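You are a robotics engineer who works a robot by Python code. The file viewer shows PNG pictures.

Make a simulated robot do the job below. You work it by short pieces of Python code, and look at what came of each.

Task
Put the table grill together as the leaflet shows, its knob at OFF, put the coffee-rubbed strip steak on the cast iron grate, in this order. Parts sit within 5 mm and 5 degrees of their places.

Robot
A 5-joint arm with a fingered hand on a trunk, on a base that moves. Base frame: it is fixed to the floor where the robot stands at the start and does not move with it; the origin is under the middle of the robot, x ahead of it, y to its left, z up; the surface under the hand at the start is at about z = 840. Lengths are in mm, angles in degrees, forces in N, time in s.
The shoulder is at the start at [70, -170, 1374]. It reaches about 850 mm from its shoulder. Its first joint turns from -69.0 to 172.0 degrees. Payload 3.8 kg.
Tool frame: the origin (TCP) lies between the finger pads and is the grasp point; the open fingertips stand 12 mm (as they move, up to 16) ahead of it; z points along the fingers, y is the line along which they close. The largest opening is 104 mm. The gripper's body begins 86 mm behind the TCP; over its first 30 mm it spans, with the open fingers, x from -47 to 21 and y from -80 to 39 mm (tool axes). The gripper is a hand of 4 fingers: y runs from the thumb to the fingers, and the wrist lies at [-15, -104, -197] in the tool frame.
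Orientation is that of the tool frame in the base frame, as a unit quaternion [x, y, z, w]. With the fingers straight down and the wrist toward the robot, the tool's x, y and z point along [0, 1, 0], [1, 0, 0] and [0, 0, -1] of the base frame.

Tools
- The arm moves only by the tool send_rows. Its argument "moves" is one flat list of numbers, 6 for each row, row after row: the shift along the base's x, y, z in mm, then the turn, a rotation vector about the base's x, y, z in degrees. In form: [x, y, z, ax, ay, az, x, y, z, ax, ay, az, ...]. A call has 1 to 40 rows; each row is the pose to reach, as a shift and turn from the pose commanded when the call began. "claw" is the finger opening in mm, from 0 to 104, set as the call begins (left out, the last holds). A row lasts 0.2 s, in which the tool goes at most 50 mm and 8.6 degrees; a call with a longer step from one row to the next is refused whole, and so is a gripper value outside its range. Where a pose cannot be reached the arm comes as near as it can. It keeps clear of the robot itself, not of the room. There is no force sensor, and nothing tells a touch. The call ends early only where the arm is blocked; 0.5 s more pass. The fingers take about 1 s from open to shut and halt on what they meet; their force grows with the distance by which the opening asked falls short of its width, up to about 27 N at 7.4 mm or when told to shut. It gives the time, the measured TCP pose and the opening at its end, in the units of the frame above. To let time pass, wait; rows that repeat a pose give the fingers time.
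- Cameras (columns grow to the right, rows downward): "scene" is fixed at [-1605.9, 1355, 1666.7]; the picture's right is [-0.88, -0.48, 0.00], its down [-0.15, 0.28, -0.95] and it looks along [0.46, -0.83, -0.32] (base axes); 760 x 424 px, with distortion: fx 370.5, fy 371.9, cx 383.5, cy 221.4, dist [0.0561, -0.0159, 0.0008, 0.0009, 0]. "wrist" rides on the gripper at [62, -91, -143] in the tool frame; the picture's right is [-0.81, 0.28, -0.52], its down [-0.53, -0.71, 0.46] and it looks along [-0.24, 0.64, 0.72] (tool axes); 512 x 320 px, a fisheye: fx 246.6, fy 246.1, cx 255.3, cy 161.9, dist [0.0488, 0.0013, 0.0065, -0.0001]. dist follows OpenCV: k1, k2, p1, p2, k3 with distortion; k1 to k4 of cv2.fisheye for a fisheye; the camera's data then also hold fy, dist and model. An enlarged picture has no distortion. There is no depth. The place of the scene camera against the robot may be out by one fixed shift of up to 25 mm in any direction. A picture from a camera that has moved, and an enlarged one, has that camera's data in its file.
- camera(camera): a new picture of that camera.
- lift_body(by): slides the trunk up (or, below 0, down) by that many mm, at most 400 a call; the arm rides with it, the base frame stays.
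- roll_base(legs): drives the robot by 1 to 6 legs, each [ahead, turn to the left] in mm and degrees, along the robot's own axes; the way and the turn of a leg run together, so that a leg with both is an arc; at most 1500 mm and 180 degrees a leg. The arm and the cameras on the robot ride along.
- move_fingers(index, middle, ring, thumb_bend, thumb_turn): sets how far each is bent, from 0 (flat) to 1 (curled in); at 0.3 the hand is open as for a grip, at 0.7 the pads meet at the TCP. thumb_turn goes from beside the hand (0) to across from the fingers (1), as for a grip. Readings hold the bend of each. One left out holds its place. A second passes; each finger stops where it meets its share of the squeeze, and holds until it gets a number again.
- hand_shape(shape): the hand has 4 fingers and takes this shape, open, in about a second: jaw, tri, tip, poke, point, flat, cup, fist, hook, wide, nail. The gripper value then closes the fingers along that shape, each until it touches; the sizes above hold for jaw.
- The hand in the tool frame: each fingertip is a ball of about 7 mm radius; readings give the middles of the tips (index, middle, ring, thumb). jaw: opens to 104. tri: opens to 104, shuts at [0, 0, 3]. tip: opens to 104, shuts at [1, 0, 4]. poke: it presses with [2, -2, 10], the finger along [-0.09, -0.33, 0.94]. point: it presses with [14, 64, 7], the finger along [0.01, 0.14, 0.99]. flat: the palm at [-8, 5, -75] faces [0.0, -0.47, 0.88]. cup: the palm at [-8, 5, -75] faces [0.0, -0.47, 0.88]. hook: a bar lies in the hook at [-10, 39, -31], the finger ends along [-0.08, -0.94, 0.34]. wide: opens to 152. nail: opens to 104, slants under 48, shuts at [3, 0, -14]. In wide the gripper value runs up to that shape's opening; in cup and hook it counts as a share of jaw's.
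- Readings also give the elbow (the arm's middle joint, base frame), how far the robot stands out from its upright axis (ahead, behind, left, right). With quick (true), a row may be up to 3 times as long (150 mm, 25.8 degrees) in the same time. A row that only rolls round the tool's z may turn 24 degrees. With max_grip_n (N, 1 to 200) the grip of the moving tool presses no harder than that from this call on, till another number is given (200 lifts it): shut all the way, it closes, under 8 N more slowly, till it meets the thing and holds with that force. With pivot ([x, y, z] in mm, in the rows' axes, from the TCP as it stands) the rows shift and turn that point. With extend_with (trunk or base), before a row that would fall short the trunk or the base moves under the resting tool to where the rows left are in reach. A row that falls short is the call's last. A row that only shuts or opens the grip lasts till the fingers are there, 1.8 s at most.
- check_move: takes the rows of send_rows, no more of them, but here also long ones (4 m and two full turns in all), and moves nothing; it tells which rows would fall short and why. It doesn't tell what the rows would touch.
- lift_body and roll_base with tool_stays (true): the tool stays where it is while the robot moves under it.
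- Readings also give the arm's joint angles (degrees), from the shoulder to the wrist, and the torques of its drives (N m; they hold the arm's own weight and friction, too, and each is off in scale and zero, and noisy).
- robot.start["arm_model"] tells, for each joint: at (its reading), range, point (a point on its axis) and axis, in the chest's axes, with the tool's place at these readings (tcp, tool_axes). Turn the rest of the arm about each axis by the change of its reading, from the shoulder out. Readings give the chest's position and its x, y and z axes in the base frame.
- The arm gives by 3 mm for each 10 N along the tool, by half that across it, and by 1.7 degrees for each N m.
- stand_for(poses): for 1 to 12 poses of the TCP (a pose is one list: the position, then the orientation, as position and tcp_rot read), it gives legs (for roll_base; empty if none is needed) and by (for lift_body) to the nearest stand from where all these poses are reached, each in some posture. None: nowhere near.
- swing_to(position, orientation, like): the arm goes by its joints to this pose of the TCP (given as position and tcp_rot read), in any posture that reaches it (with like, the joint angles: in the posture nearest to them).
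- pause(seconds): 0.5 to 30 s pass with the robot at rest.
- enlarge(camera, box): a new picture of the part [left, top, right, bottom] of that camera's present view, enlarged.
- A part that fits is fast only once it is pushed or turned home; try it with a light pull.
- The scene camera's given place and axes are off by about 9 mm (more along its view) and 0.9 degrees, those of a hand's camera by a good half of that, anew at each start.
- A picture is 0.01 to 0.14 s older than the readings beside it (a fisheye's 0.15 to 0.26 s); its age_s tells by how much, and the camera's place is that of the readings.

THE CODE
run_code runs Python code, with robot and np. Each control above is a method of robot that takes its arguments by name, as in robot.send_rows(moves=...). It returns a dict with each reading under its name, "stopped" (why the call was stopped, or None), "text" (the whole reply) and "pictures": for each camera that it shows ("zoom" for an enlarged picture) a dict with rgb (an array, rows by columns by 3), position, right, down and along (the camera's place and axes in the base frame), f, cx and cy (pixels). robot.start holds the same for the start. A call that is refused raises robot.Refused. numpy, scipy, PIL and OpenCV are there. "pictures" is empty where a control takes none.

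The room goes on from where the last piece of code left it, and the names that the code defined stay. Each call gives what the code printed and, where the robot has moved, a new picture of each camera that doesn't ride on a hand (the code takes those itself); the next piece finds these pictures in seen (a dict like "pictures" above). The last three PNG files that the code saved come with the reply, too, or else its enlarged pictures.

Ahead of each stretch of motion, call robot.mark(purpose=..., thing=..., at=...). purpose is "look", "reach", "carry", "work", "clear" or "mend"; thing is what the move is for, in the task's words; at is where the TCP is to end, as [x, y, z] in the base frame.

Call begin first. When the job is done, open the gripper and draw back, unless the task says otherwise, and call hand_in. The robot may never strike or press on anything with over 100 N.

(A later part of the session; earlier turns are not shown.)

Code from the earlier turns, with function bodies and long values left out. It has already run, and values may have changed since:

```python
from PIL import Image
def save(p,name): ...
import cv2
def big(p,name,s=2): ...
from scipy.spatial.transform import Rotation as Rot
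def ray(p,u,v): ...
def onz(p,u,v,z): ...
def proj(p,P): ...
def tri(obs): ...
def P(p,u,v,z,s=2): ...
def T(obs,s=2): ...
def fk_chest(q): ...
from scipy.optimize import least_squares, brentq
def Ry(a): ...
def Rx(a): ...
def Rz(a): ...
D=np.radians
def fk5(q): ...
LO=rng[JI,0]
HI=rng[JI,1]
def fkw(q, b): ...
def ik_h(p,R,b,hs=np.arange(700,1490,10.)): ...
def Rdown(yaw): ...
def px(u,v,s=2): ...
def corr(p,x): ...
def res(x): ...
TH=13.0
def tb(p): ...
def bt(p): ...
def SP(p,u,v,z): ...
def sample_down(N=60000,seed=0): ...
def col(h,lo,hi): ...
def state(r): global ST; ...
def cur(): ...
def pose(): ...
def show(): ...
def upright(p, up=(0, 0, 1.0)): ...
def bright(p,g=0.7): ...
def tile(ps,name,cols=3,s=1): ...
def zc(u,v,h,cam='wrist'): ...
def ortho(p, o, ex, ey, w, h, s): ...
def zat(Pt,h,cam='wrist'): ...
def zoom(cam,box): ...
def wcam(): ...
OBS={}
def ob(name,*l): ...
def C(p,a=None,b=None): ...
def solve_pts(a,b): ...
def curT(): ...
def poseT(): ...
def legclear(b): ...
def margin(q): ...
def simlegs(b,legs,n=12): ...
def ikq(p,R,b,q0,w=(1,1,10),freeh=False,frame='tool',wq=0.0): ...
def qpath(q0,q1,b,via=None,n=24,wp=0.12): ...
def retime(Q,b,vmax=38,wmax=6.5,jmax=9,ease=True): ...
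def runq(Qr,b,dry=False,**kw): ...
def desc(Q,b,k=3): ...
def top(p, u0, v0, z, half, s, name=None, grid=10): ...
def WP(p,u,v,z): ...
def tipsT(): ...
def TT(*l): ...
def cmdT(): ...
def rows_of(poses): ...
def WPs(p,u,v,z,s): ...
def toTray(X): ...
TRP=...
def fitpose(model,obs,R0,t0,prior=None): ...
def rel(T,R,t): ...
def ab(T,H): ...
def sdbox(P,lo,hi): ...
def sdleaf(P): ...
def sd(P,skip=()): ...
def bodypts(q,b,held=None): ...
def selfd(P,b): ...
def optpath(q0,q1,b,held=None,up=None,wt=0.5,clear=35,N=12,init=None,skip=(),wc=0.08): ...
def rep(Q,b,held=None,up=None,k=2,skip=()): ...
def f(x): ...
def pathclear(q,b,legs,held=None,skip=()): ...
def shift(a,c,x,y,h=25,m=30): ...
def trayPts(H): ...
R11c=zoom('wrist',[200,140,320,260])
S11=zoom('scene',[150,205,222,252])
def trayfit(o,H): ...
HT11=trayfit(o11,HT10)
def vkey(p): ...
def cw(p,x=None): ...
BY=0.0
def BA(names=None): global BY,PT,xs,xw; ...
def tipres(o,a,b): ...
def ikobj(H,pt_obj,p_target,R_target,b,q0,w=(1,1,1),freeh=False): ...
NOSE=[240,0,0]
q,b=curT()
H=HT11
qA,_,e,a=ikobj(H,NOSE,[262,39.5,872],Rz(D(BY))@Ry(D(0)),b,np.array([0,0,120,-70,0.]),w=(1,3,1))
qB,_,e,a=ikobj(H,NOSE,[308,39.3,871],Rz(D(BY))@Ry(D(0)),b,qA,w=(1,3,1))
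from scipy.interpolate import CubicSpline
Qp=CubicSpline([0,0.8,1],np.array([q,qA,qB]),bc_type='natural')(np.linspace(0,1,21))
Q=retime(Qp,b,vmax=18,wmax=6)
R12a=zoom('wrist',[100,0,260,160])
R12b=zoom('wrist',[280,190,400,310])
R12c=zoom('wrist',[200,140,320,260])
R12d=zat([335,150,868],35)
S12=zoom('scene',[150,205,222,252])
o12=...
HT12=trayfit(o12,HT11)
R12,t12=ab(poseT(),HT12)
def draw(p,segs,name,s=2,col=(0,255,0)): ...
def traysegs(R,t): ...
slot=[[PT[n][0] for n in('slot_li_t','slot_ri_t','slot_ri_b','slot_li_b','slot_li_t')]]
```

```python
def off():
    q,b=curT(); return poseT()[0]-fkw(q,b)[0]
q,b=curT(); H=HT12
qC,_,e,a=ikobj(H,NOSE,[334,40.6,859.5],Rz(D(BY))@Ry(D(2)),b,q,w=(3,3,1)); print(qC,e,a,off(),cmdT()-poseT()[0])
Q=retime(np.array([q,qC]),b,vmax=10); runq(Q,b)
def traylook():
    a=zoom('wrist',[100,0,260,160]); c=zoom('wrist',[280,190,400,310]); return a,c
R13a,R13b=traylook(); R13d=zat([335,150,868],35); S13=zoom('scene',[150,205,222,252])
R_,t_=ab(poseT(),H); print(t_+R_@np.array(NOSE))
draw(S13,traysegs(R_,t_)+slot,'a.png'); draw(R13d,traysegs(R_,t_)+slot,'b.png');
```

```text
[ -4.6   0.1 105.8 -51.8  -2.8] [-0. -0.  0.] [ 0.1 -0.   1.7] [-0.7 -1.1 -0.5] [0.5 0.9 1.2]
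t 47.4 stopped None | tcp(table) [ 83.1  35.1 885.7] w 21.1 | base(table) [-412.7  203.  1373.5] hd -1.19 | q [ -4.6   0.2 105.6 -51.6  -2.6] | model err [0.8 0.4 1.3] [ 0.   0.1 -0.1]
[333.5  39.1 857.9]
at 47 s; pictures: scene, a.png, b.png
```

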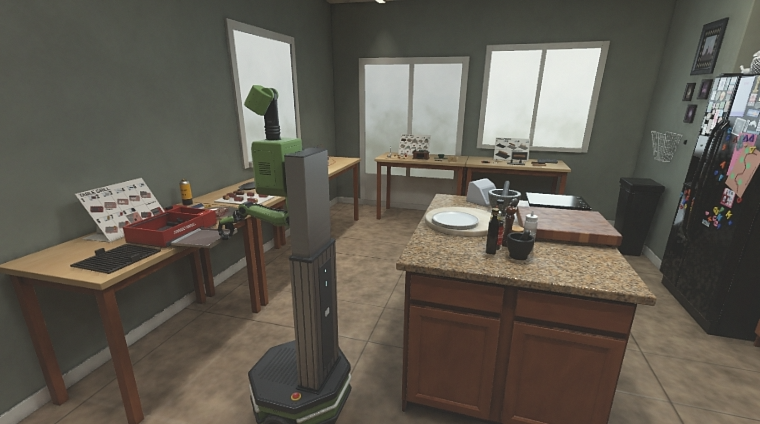

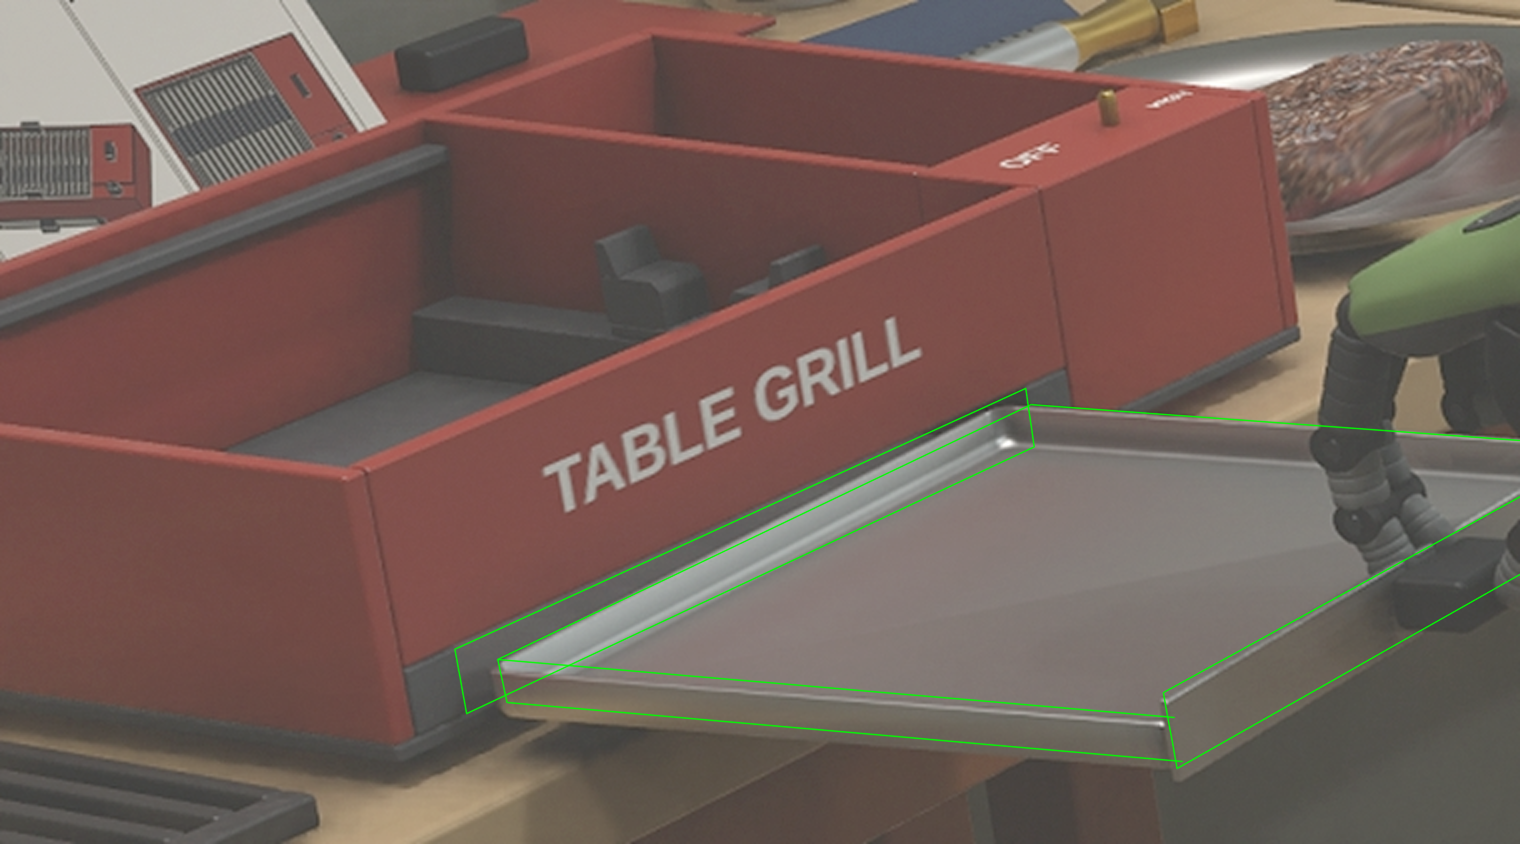

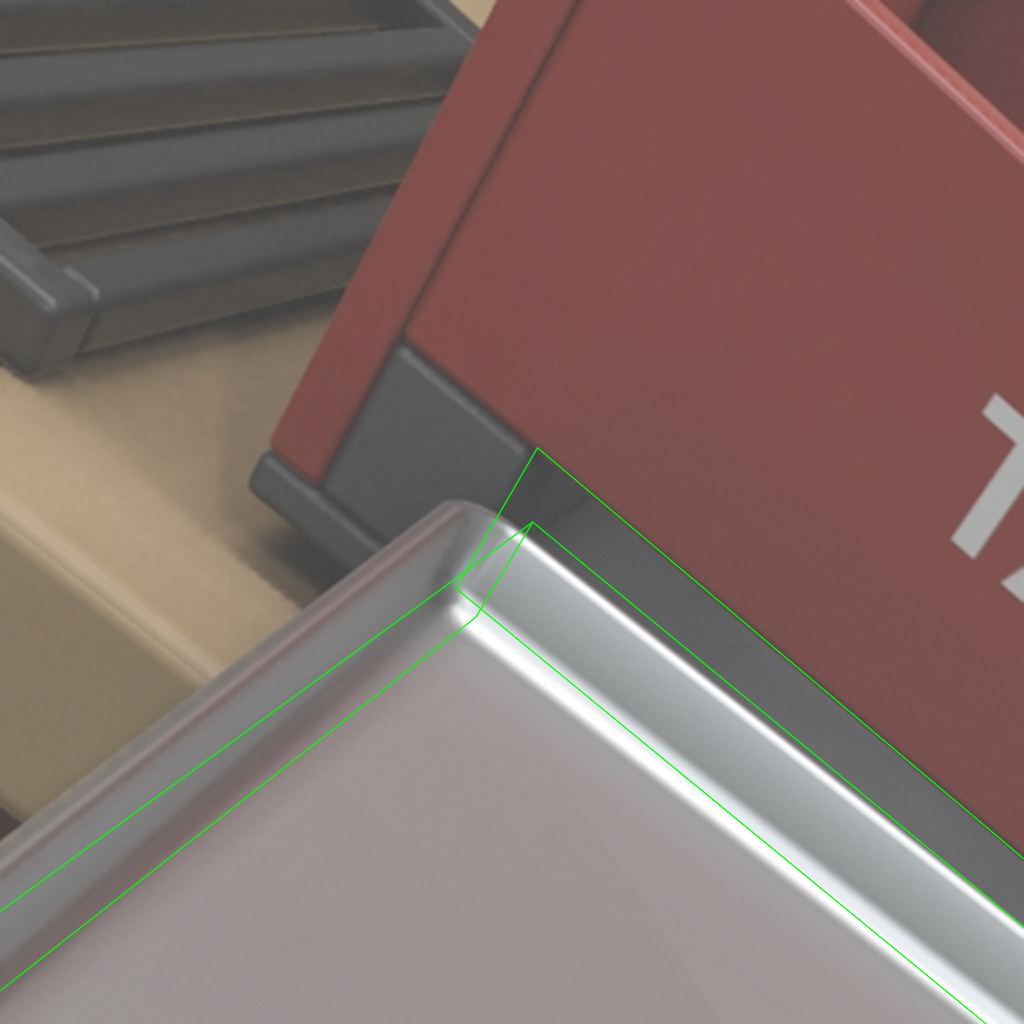

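```python
print(ST['fingertips'])
tile([bright(R13a),bright(R13b)],'a.png',2,1.5)
# corner points as the scene camera shows them, tied to the last good fit
Rr,tr=R12,t12
def onplane(p,u,v,R,t,z):
    o,d=ray(C(p),u,v); o=R.T@(tb(o)-t); d=R.T@tb(d); return o+d*(z-o[2])/d[2]
TRP['s_fl']=onplane(S12,*px(571,642),Rr,tr,14); TRP['s_fr']=onplane(S12,*px(1103,406),Rr,tr,14); TRP['s_p2']=onplane(S12,*px(1214,682),Rr,tr,24); TRP['far2']=onplane(R12d,*px(522,549),Rr,tr,14)
print(TRP)
```

```text
[[6.9, 18.1, 4.0], [-10.4, 17.2, 2.7], [-25.6, -4.4, -65.9], [-1.1, -20.0, 3.5]]
{'far': array([237.2, 116.2,  14. ]), 'p2': array([  1.4, 123.7,  24. ]), 'p2b': array([ -0.8, 123.5,   0. ]), 'p1': array([   0.6, -116.5,   24. ]), 'p1b': array([  -0.9, -115.1,    0. ]), 's_fl': array([240.2, 116.1,  14. ]), 's_fr': array([ 244.1, -117.6,   14. ]), 's_p2': array([ -0.1, 127.1,  24. ]), 'far2': array([237.5, 116.7,  14. ])}
at 47 s; pictures: a.png
```

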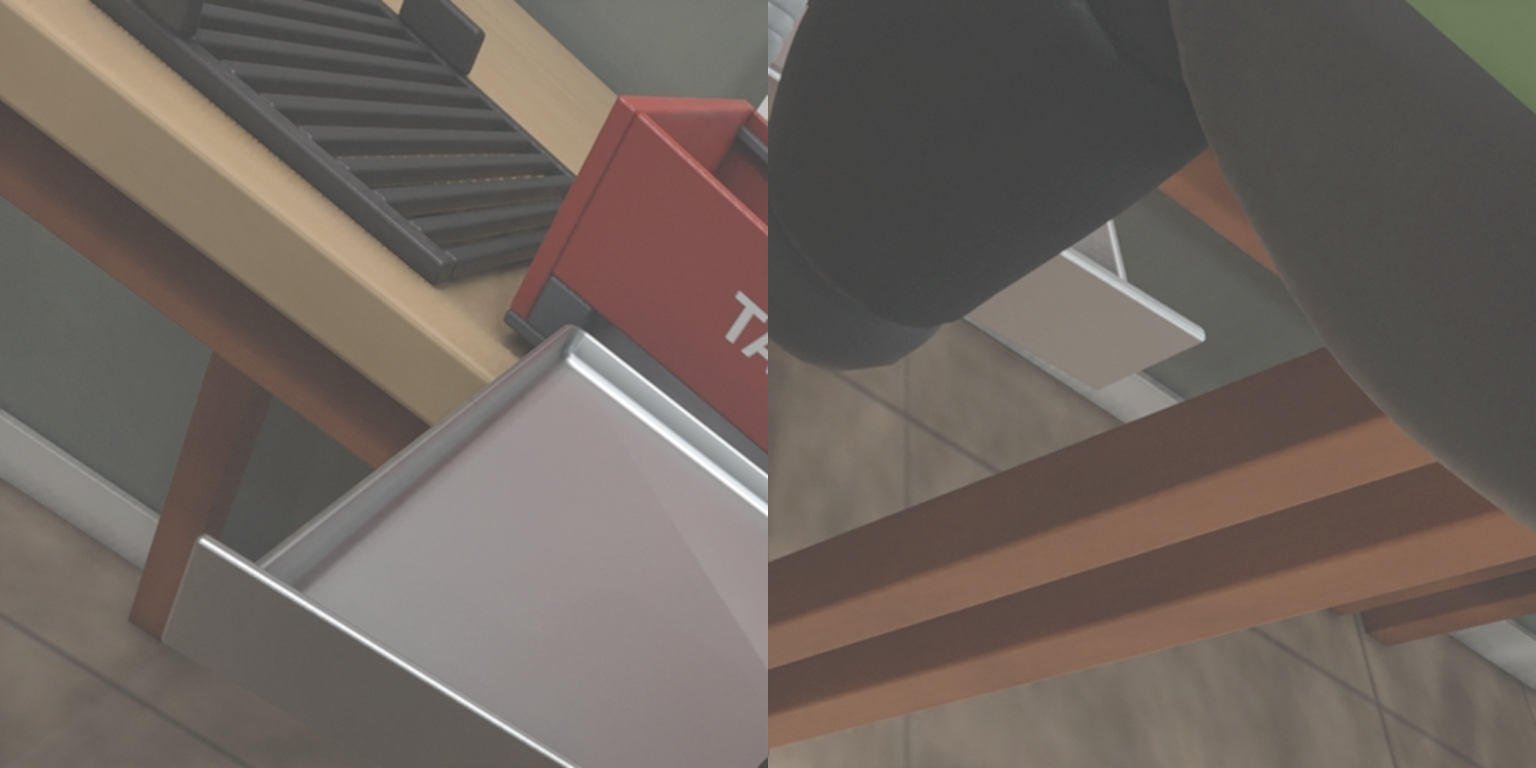

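```python
o13=[('far2',R13d,*px(460,499)),('p2',R13a,*px(202,537,1.5)),('p2b',R13a,*px(162,641,1.5)),('p1',R13b,*px(1204-768,334,1.5)),('p1b',R13b,*px(1095-768,389,1.5)),('s_fl',S13,*px(493,670)),('s_fr',S13,*px(997,406)),('s_p2',S13,*px(1164,702))]
HT13=trayfit(o13,HT12)
def corners(H):
    R,t=ab(poseT(),H); print('nose',t+R@np.array(NOSE),'L',t+R@np.array([240,117,0]),'R',t+R@np.array([240,-117,0]))
corners(HT13)
R_,t_=ab(poseT(),HT13); draw(S13,traysegs(R_,t_)+slot,'a.png');
```

```text
cost 1.0 [ 93.3  33.6 866.3] tray ypr [ 3.2  2.  -0.5] in tool ypr [ 2.7 14.3  2.3]
tips on tray [[8.1, 8.0, 19.4], [6.1, -9.2, 21.0], [-29.3, 1.4, 10.7]]
nose [332.8  46.8 858. ] L [326.3 163.6 857. ] R [339.3 -70.  858.9]
at 47 s; pictures: a.png
```

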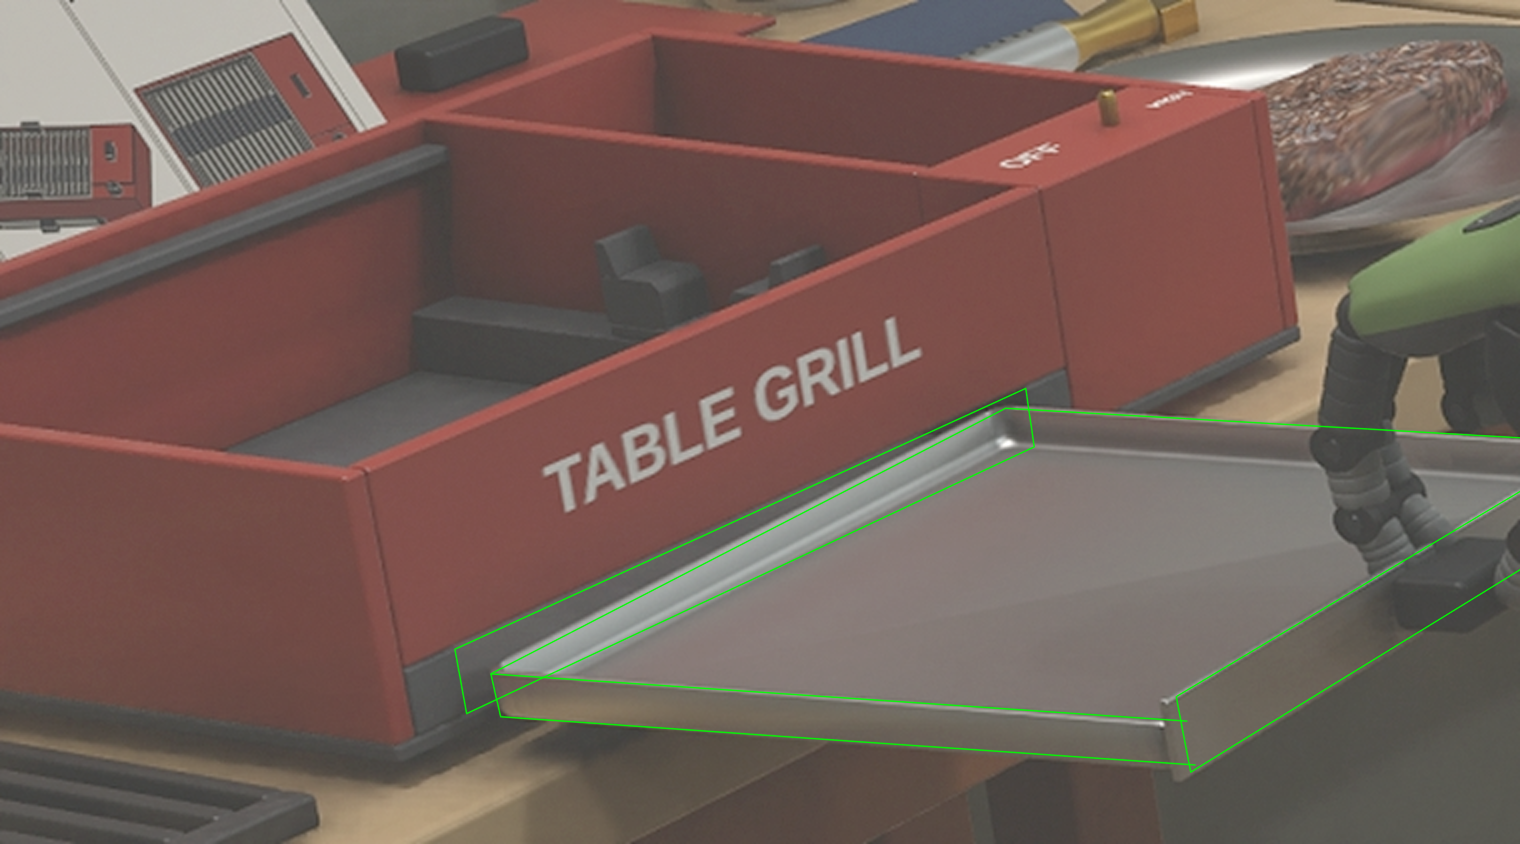

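```python
q,b=curT(); H=HT13; o_=np.array([-0.7,-0.8,-1.0])
Qr=[]
for tgt in ([338,45.5,859.5],[341,42,859.5],[342,38.5,859.3]):
    qq,_,e,a=ikobj(H,NOSE,np.array(tgt)-o_,Rz(D(BY))@Ry(D(2)),b,q,w=(4,3,1)); Qr.append(qq); print(qq,a)
runq(Qr,b); print(ST['fingertips'])
R14a,R14b=traylook(); R14d=zat([335,150,868],35); S14=zoom('scene',[150,205,222,252])
corners(H); R_,t_=ab(poseT(),H)
draw(S14,traysegs(R_,t_)+slot,'a.png'); draw(R14d,traysegs(R_,t_)+slot,'b.png');
```

```text
[ -3.8   0.1 105.  -51.8  -2. ] [ 0.1 -0.   3.1]
[ -3.3   0.4 104.5 -51.8  -1.6] [ 0.1 -0.   2.8]
[ -3.1   0.8 104.3 -51.7  -1.2] [ 0.1 -0.   2.6]
t 48.5 stopped None | tcp(table) [ 92.4  30.5 887.5] w 21.1 | base(table) [-412.6  203.1 1373.5] hd -1.19 | q [ -3.1   0.7 104.2 -51.7  -1.5] | model err [0.4 1.5 0.3] [-0.1  0.1  0. ]
[[6.9, 18.1, 4.0], [-10.4, 17.2, 2.7], [-25.6, -4.4, -65.9], [-1.9, -20.4, 2.9]]
nose [342.3  39.1 860.4] L [337.4 156.  860.4] R [347.2 -77.8 860.4]
at 48 s; pictures: scene, a.png, b.png
```

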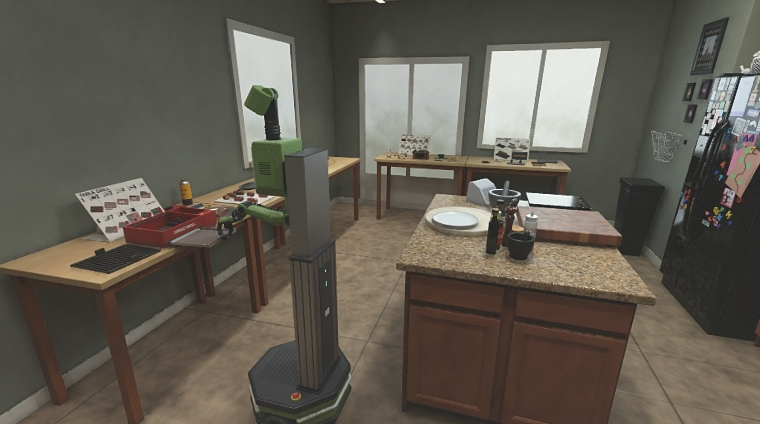

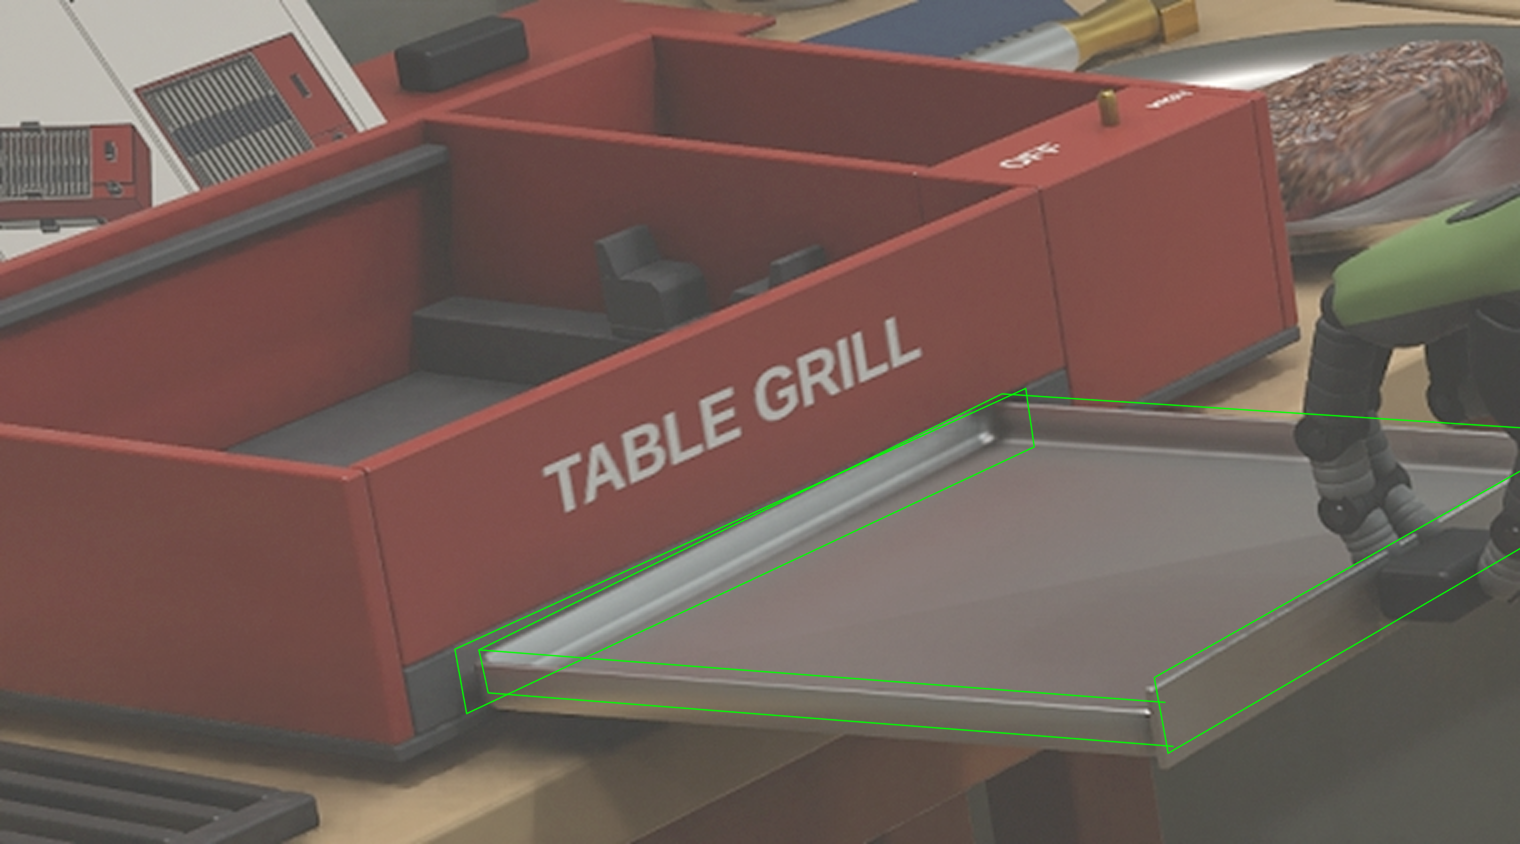

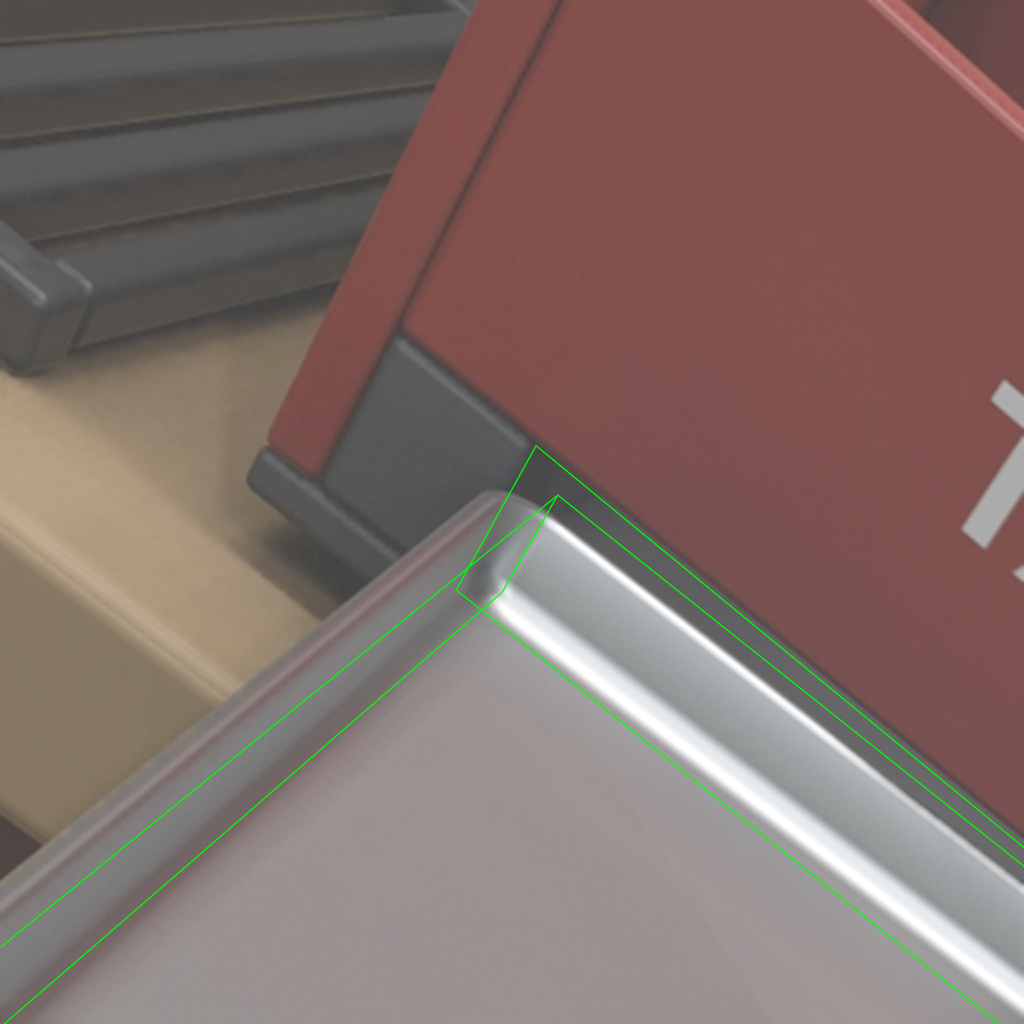

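```python
def track(pa,pb,pts,h=22,m=45):
    a=cv2.cvtColor(pa['rgb'].astype('uint8'),cv2.COLOR_RGB2GRAY).astype('float32'); c=cv2.cvtColor(pb['rgb'].astype('uint8'),cv2.COLOR_RGB2GRAY).astype('float32')
    out=[]
    for x,y in pts:
        xi,yi=int(round(x)),int(round(y)); s=shift(a,c,xi,yi,h,m); out.append((x+s[0],y+s[1],s[2]))
    return out
t1=track(R13a,R14a,[px(202,537,1.5),px(162,641,1.5)],10,25); t2=track(R13b,R14b,[px(1204-768,334,1.5),px(1095-768,389,1.5)],10,25); print(t1,t2)
o14=[('far2',R14d,*px(497,490)),('p2',R14a,*t1[0][:2]),('p1',R14b,*t2[0][:2]),('s_fl',S14,*px(481,664)),('s_p2',S14,*px(1149,690))]
HT14=trayfit(o14,HT13); corners(HT14)
R_,t_=ab(poseT(),HT14); draw(S14,traysegs(R_,t_)+slot,'a.png'); draw(R14d,traysegs(R_,t_)+slot,'b.png');
```

```text
[(129.5, 361.8333333333333, 0.996), (102.83333333333333, 432.1666666666667, 0.96)] [(288.5, 215.5, 0.998), (216.83333333333334, 252.16666666666669, 0.975)]
cost 1.4 [103.1  29.8 867.2] tray ypr [ 3.6  2.2 -0.2] in tool ypr [ 4.  14.6  2.5]
tips on tray [[7.6, 6.9, 20.5], [5.2, -10.2, 21.9], [-30.5, 0.5, 12.0]]
nose [342.4  45.1 858. ] L [335.  161.8 857.7] R [349.9 -71.7 858.4]
at 48 s; pictures: a.png, b.png
```

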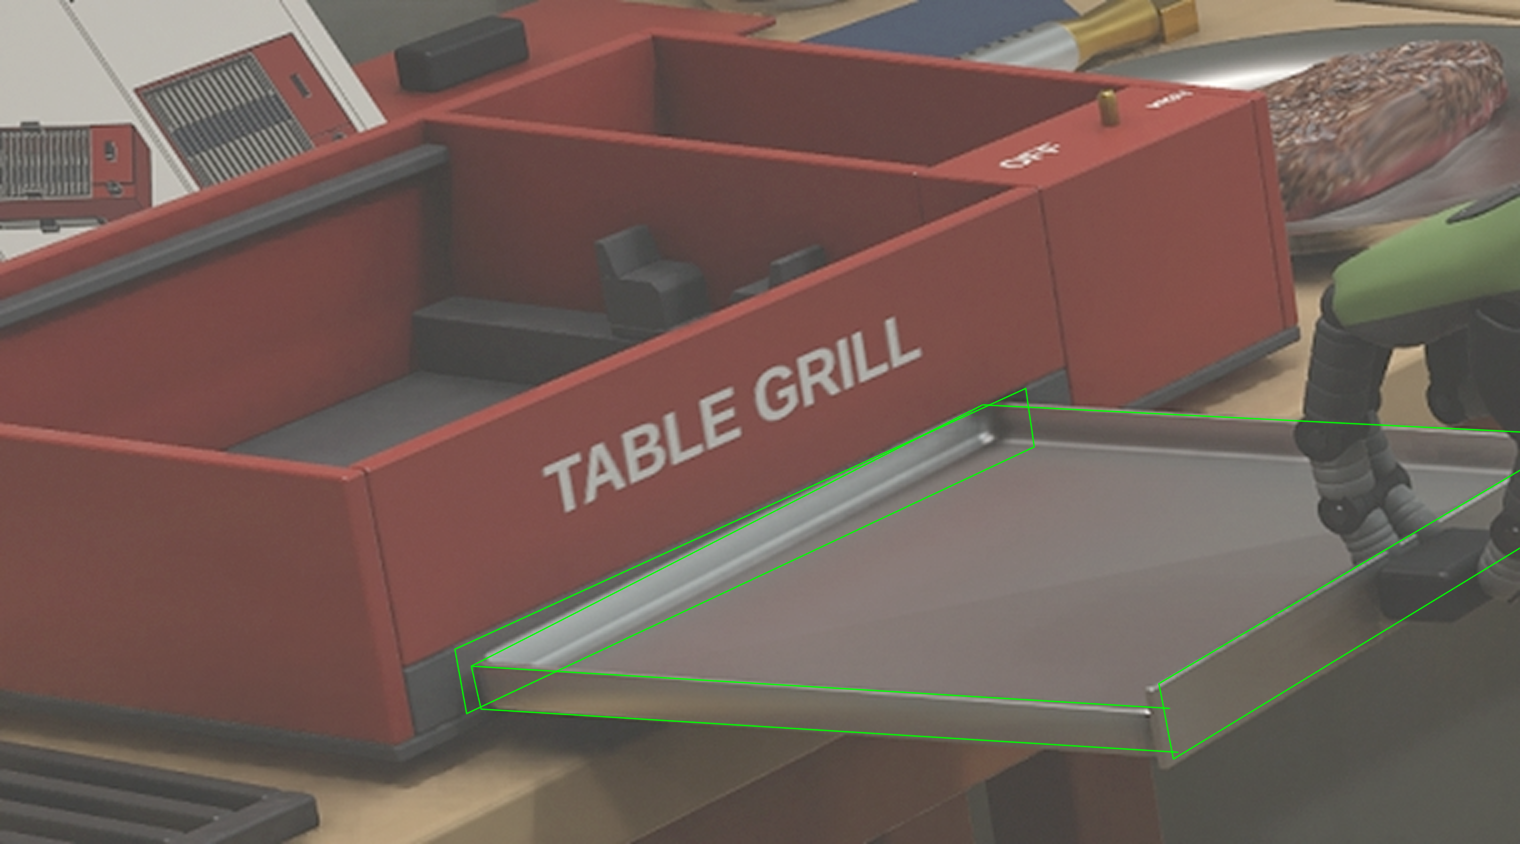

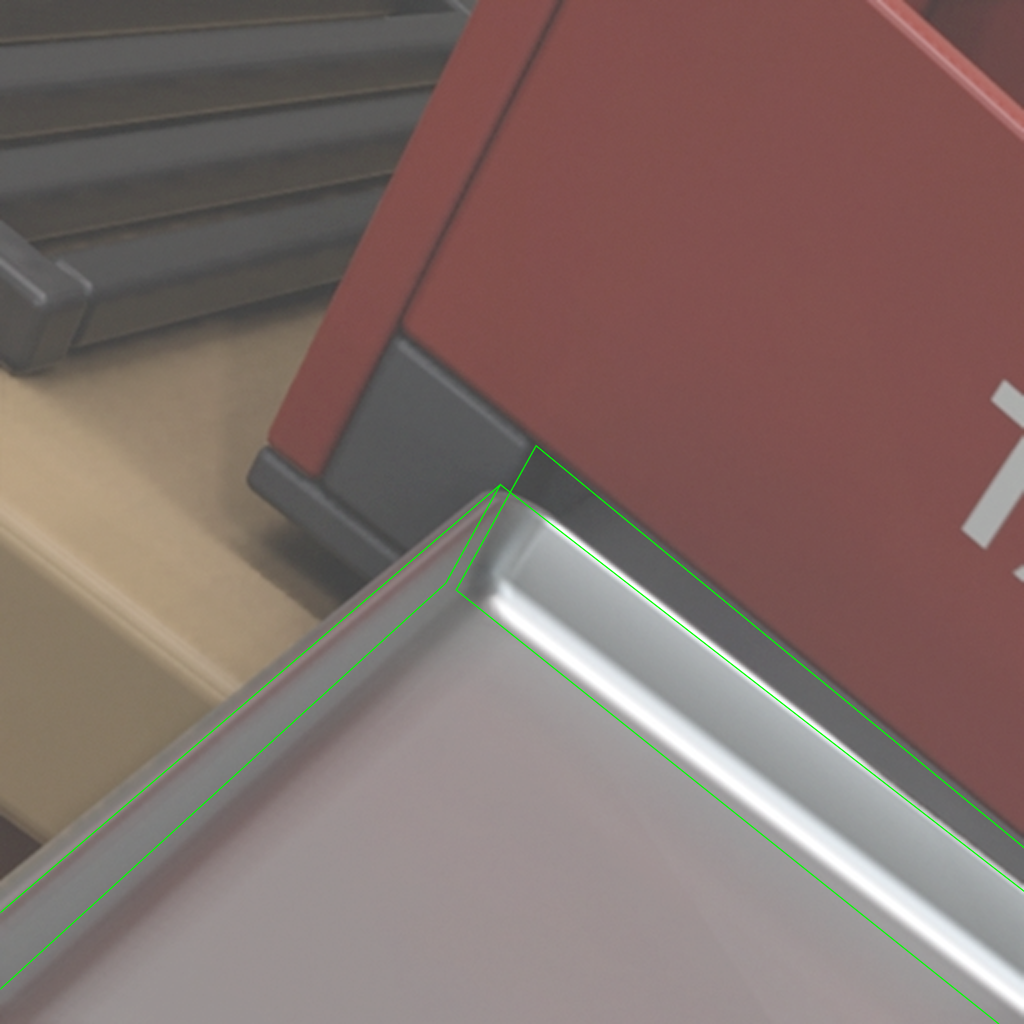

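```python
q,b=curT(); H=HT14
Qr=[]
for tgt in ([343,40,859.5],[344,35.5,859.5]):
    qq,_,e,a=ikobj(H,NOSE,np.array(tgt)-o_,Rz(D(BY))@Ry(D(2)),b,q,w=(3,3,1)); Qr.append(qq); print(qq,a)
runq(Qr,b); print(ST['fingertips'])
R15a,R15b=traylook(); R15d=zat([335,150,868],35); S15=zoom('scene',[150,205,222,252])
corners(H); R_,t_=ab(poseT(),H)
draw(S15,traysegs(R_,t_)+slot,'a.png'); draw(R15d,traysegs(R_,t_)+slot,'b.png');
```

```text
[ -3.2   1.1 104.4 -51.5  -0.3] [ 0.2 -0.   3.3]
[ -3.1   1.5 104.2 -51.5   0.3] [0.2 0.  3. ]
t 49.4 stopped None | tcp(table) [ 94.5  26.1 887.9] w 20.2 | base(table) [-412.6  203.  1373.5] hd -1.19 | q [ -3.    1.7 104.3 -51.6   0.5] | model err [ 0.5 -1.1  2. ] [ 0.  -0.3 -0. ]
[[10.9, 17.5, 3.2], [-8.4, 17.9, 4.1], [-25.6, -4.4, -65.9], [-1.2, -20.4, 3.1]]
nose [344.7  35.8 858.1] L [339.7 152.7 858.8] R [349.8 -81.1 857.5]
at 49 s; pictures: scene, a.png, b.png
```

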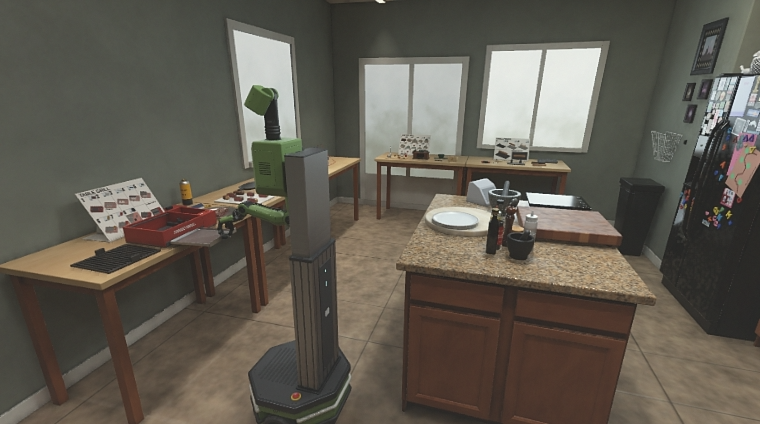

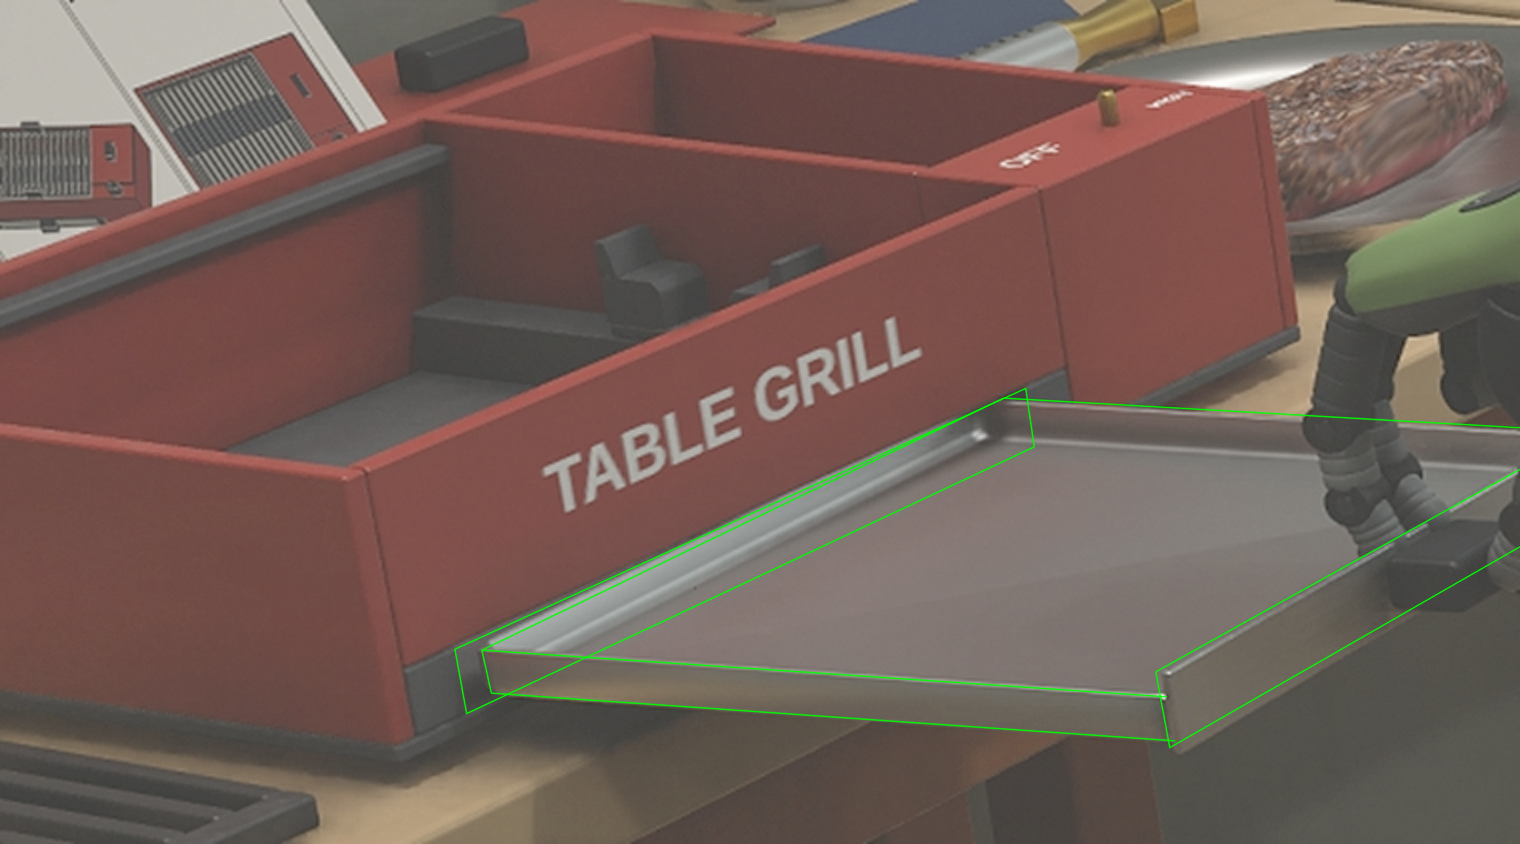

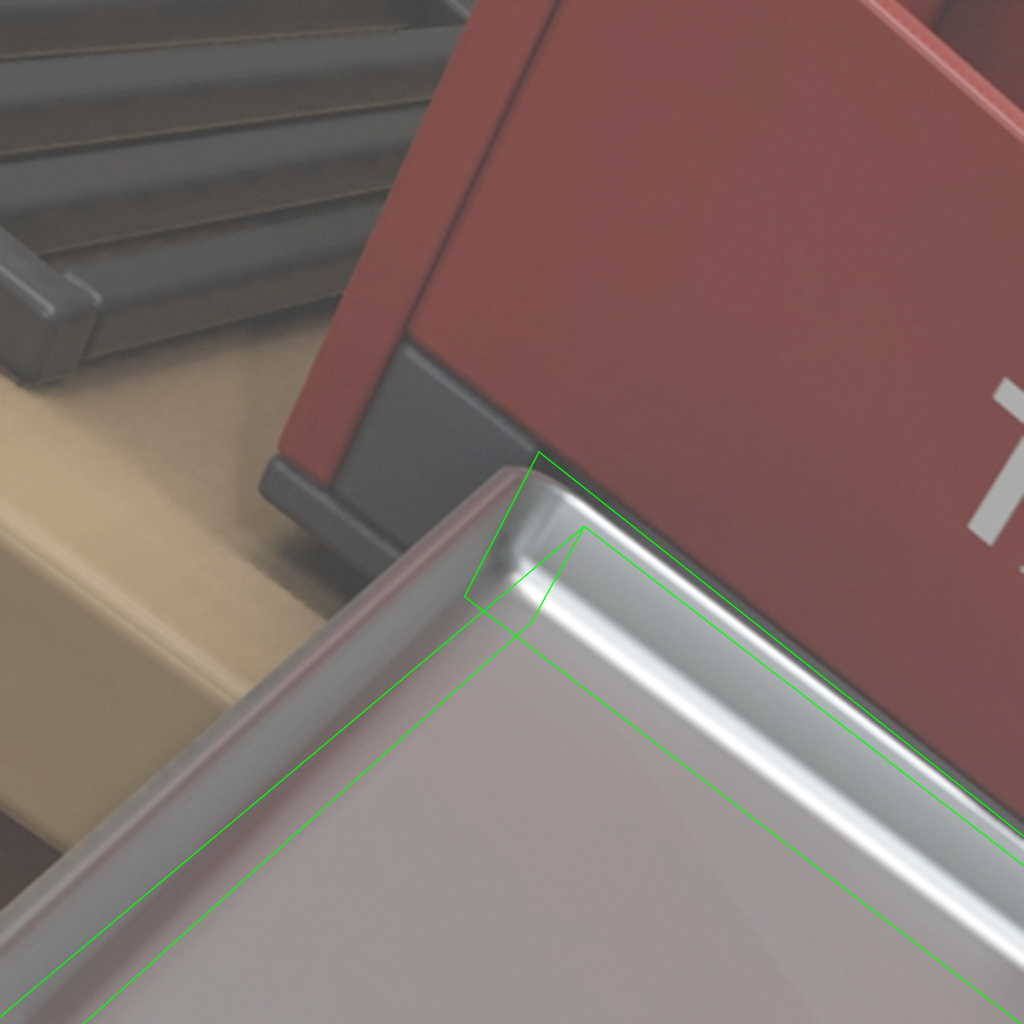

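```python
t1=track(R13a,R15a,[px(202,537,1.5),px(162,641,1.5)],10,25); t2=track(R13b,R15b,[px(1204-768,334,1.5),px(1095-768,389,1.5)],10,25); print(t1,t2)
o15=[('far2',R15d,*px(515,464)),('p2',R15a,*t1[0][:2]),('p1',R15b,*t2[0][:2]),('s_fl',S15,*px(484,651)),('s_p2',S15,*px(1166,675))]
HT15=trayfit(o15,HT14); corners(HT15)
R_,t_=ab(poseT(),HT15); draw(S15,traysegs(R_,t_)+slot,'a.png')
Z=zat([340,-80,866],14,'scene'); big(bright(Z),'b.png')
big(bright(wcam()),'c.png',3)
```

```text
[(111.5, 364.8333333333333, 0.996), (85.83333333333333, 432.1666666666667, 0.834)] [(277.5, 199.5, 0.997), (207.83333333333334, 236.16666666666669, 0.973)]
cost 1.5 [103.5  25.5 868.6] tray ypr [4.7 1.8 0.8] in tool ypr [ 6.3 14.   3.4]
tips on tray [[9.3, 10.6, 19.9], [7.9, -8.7, 19.7], [-28.5, 2.2, 11.0]]
nose [342.5  45.3 861.2] L [332.9 161.9 862.8] R [352.1 -71.2 859.5]
at 49 s; pictures: a.png, b.png, c.png
```

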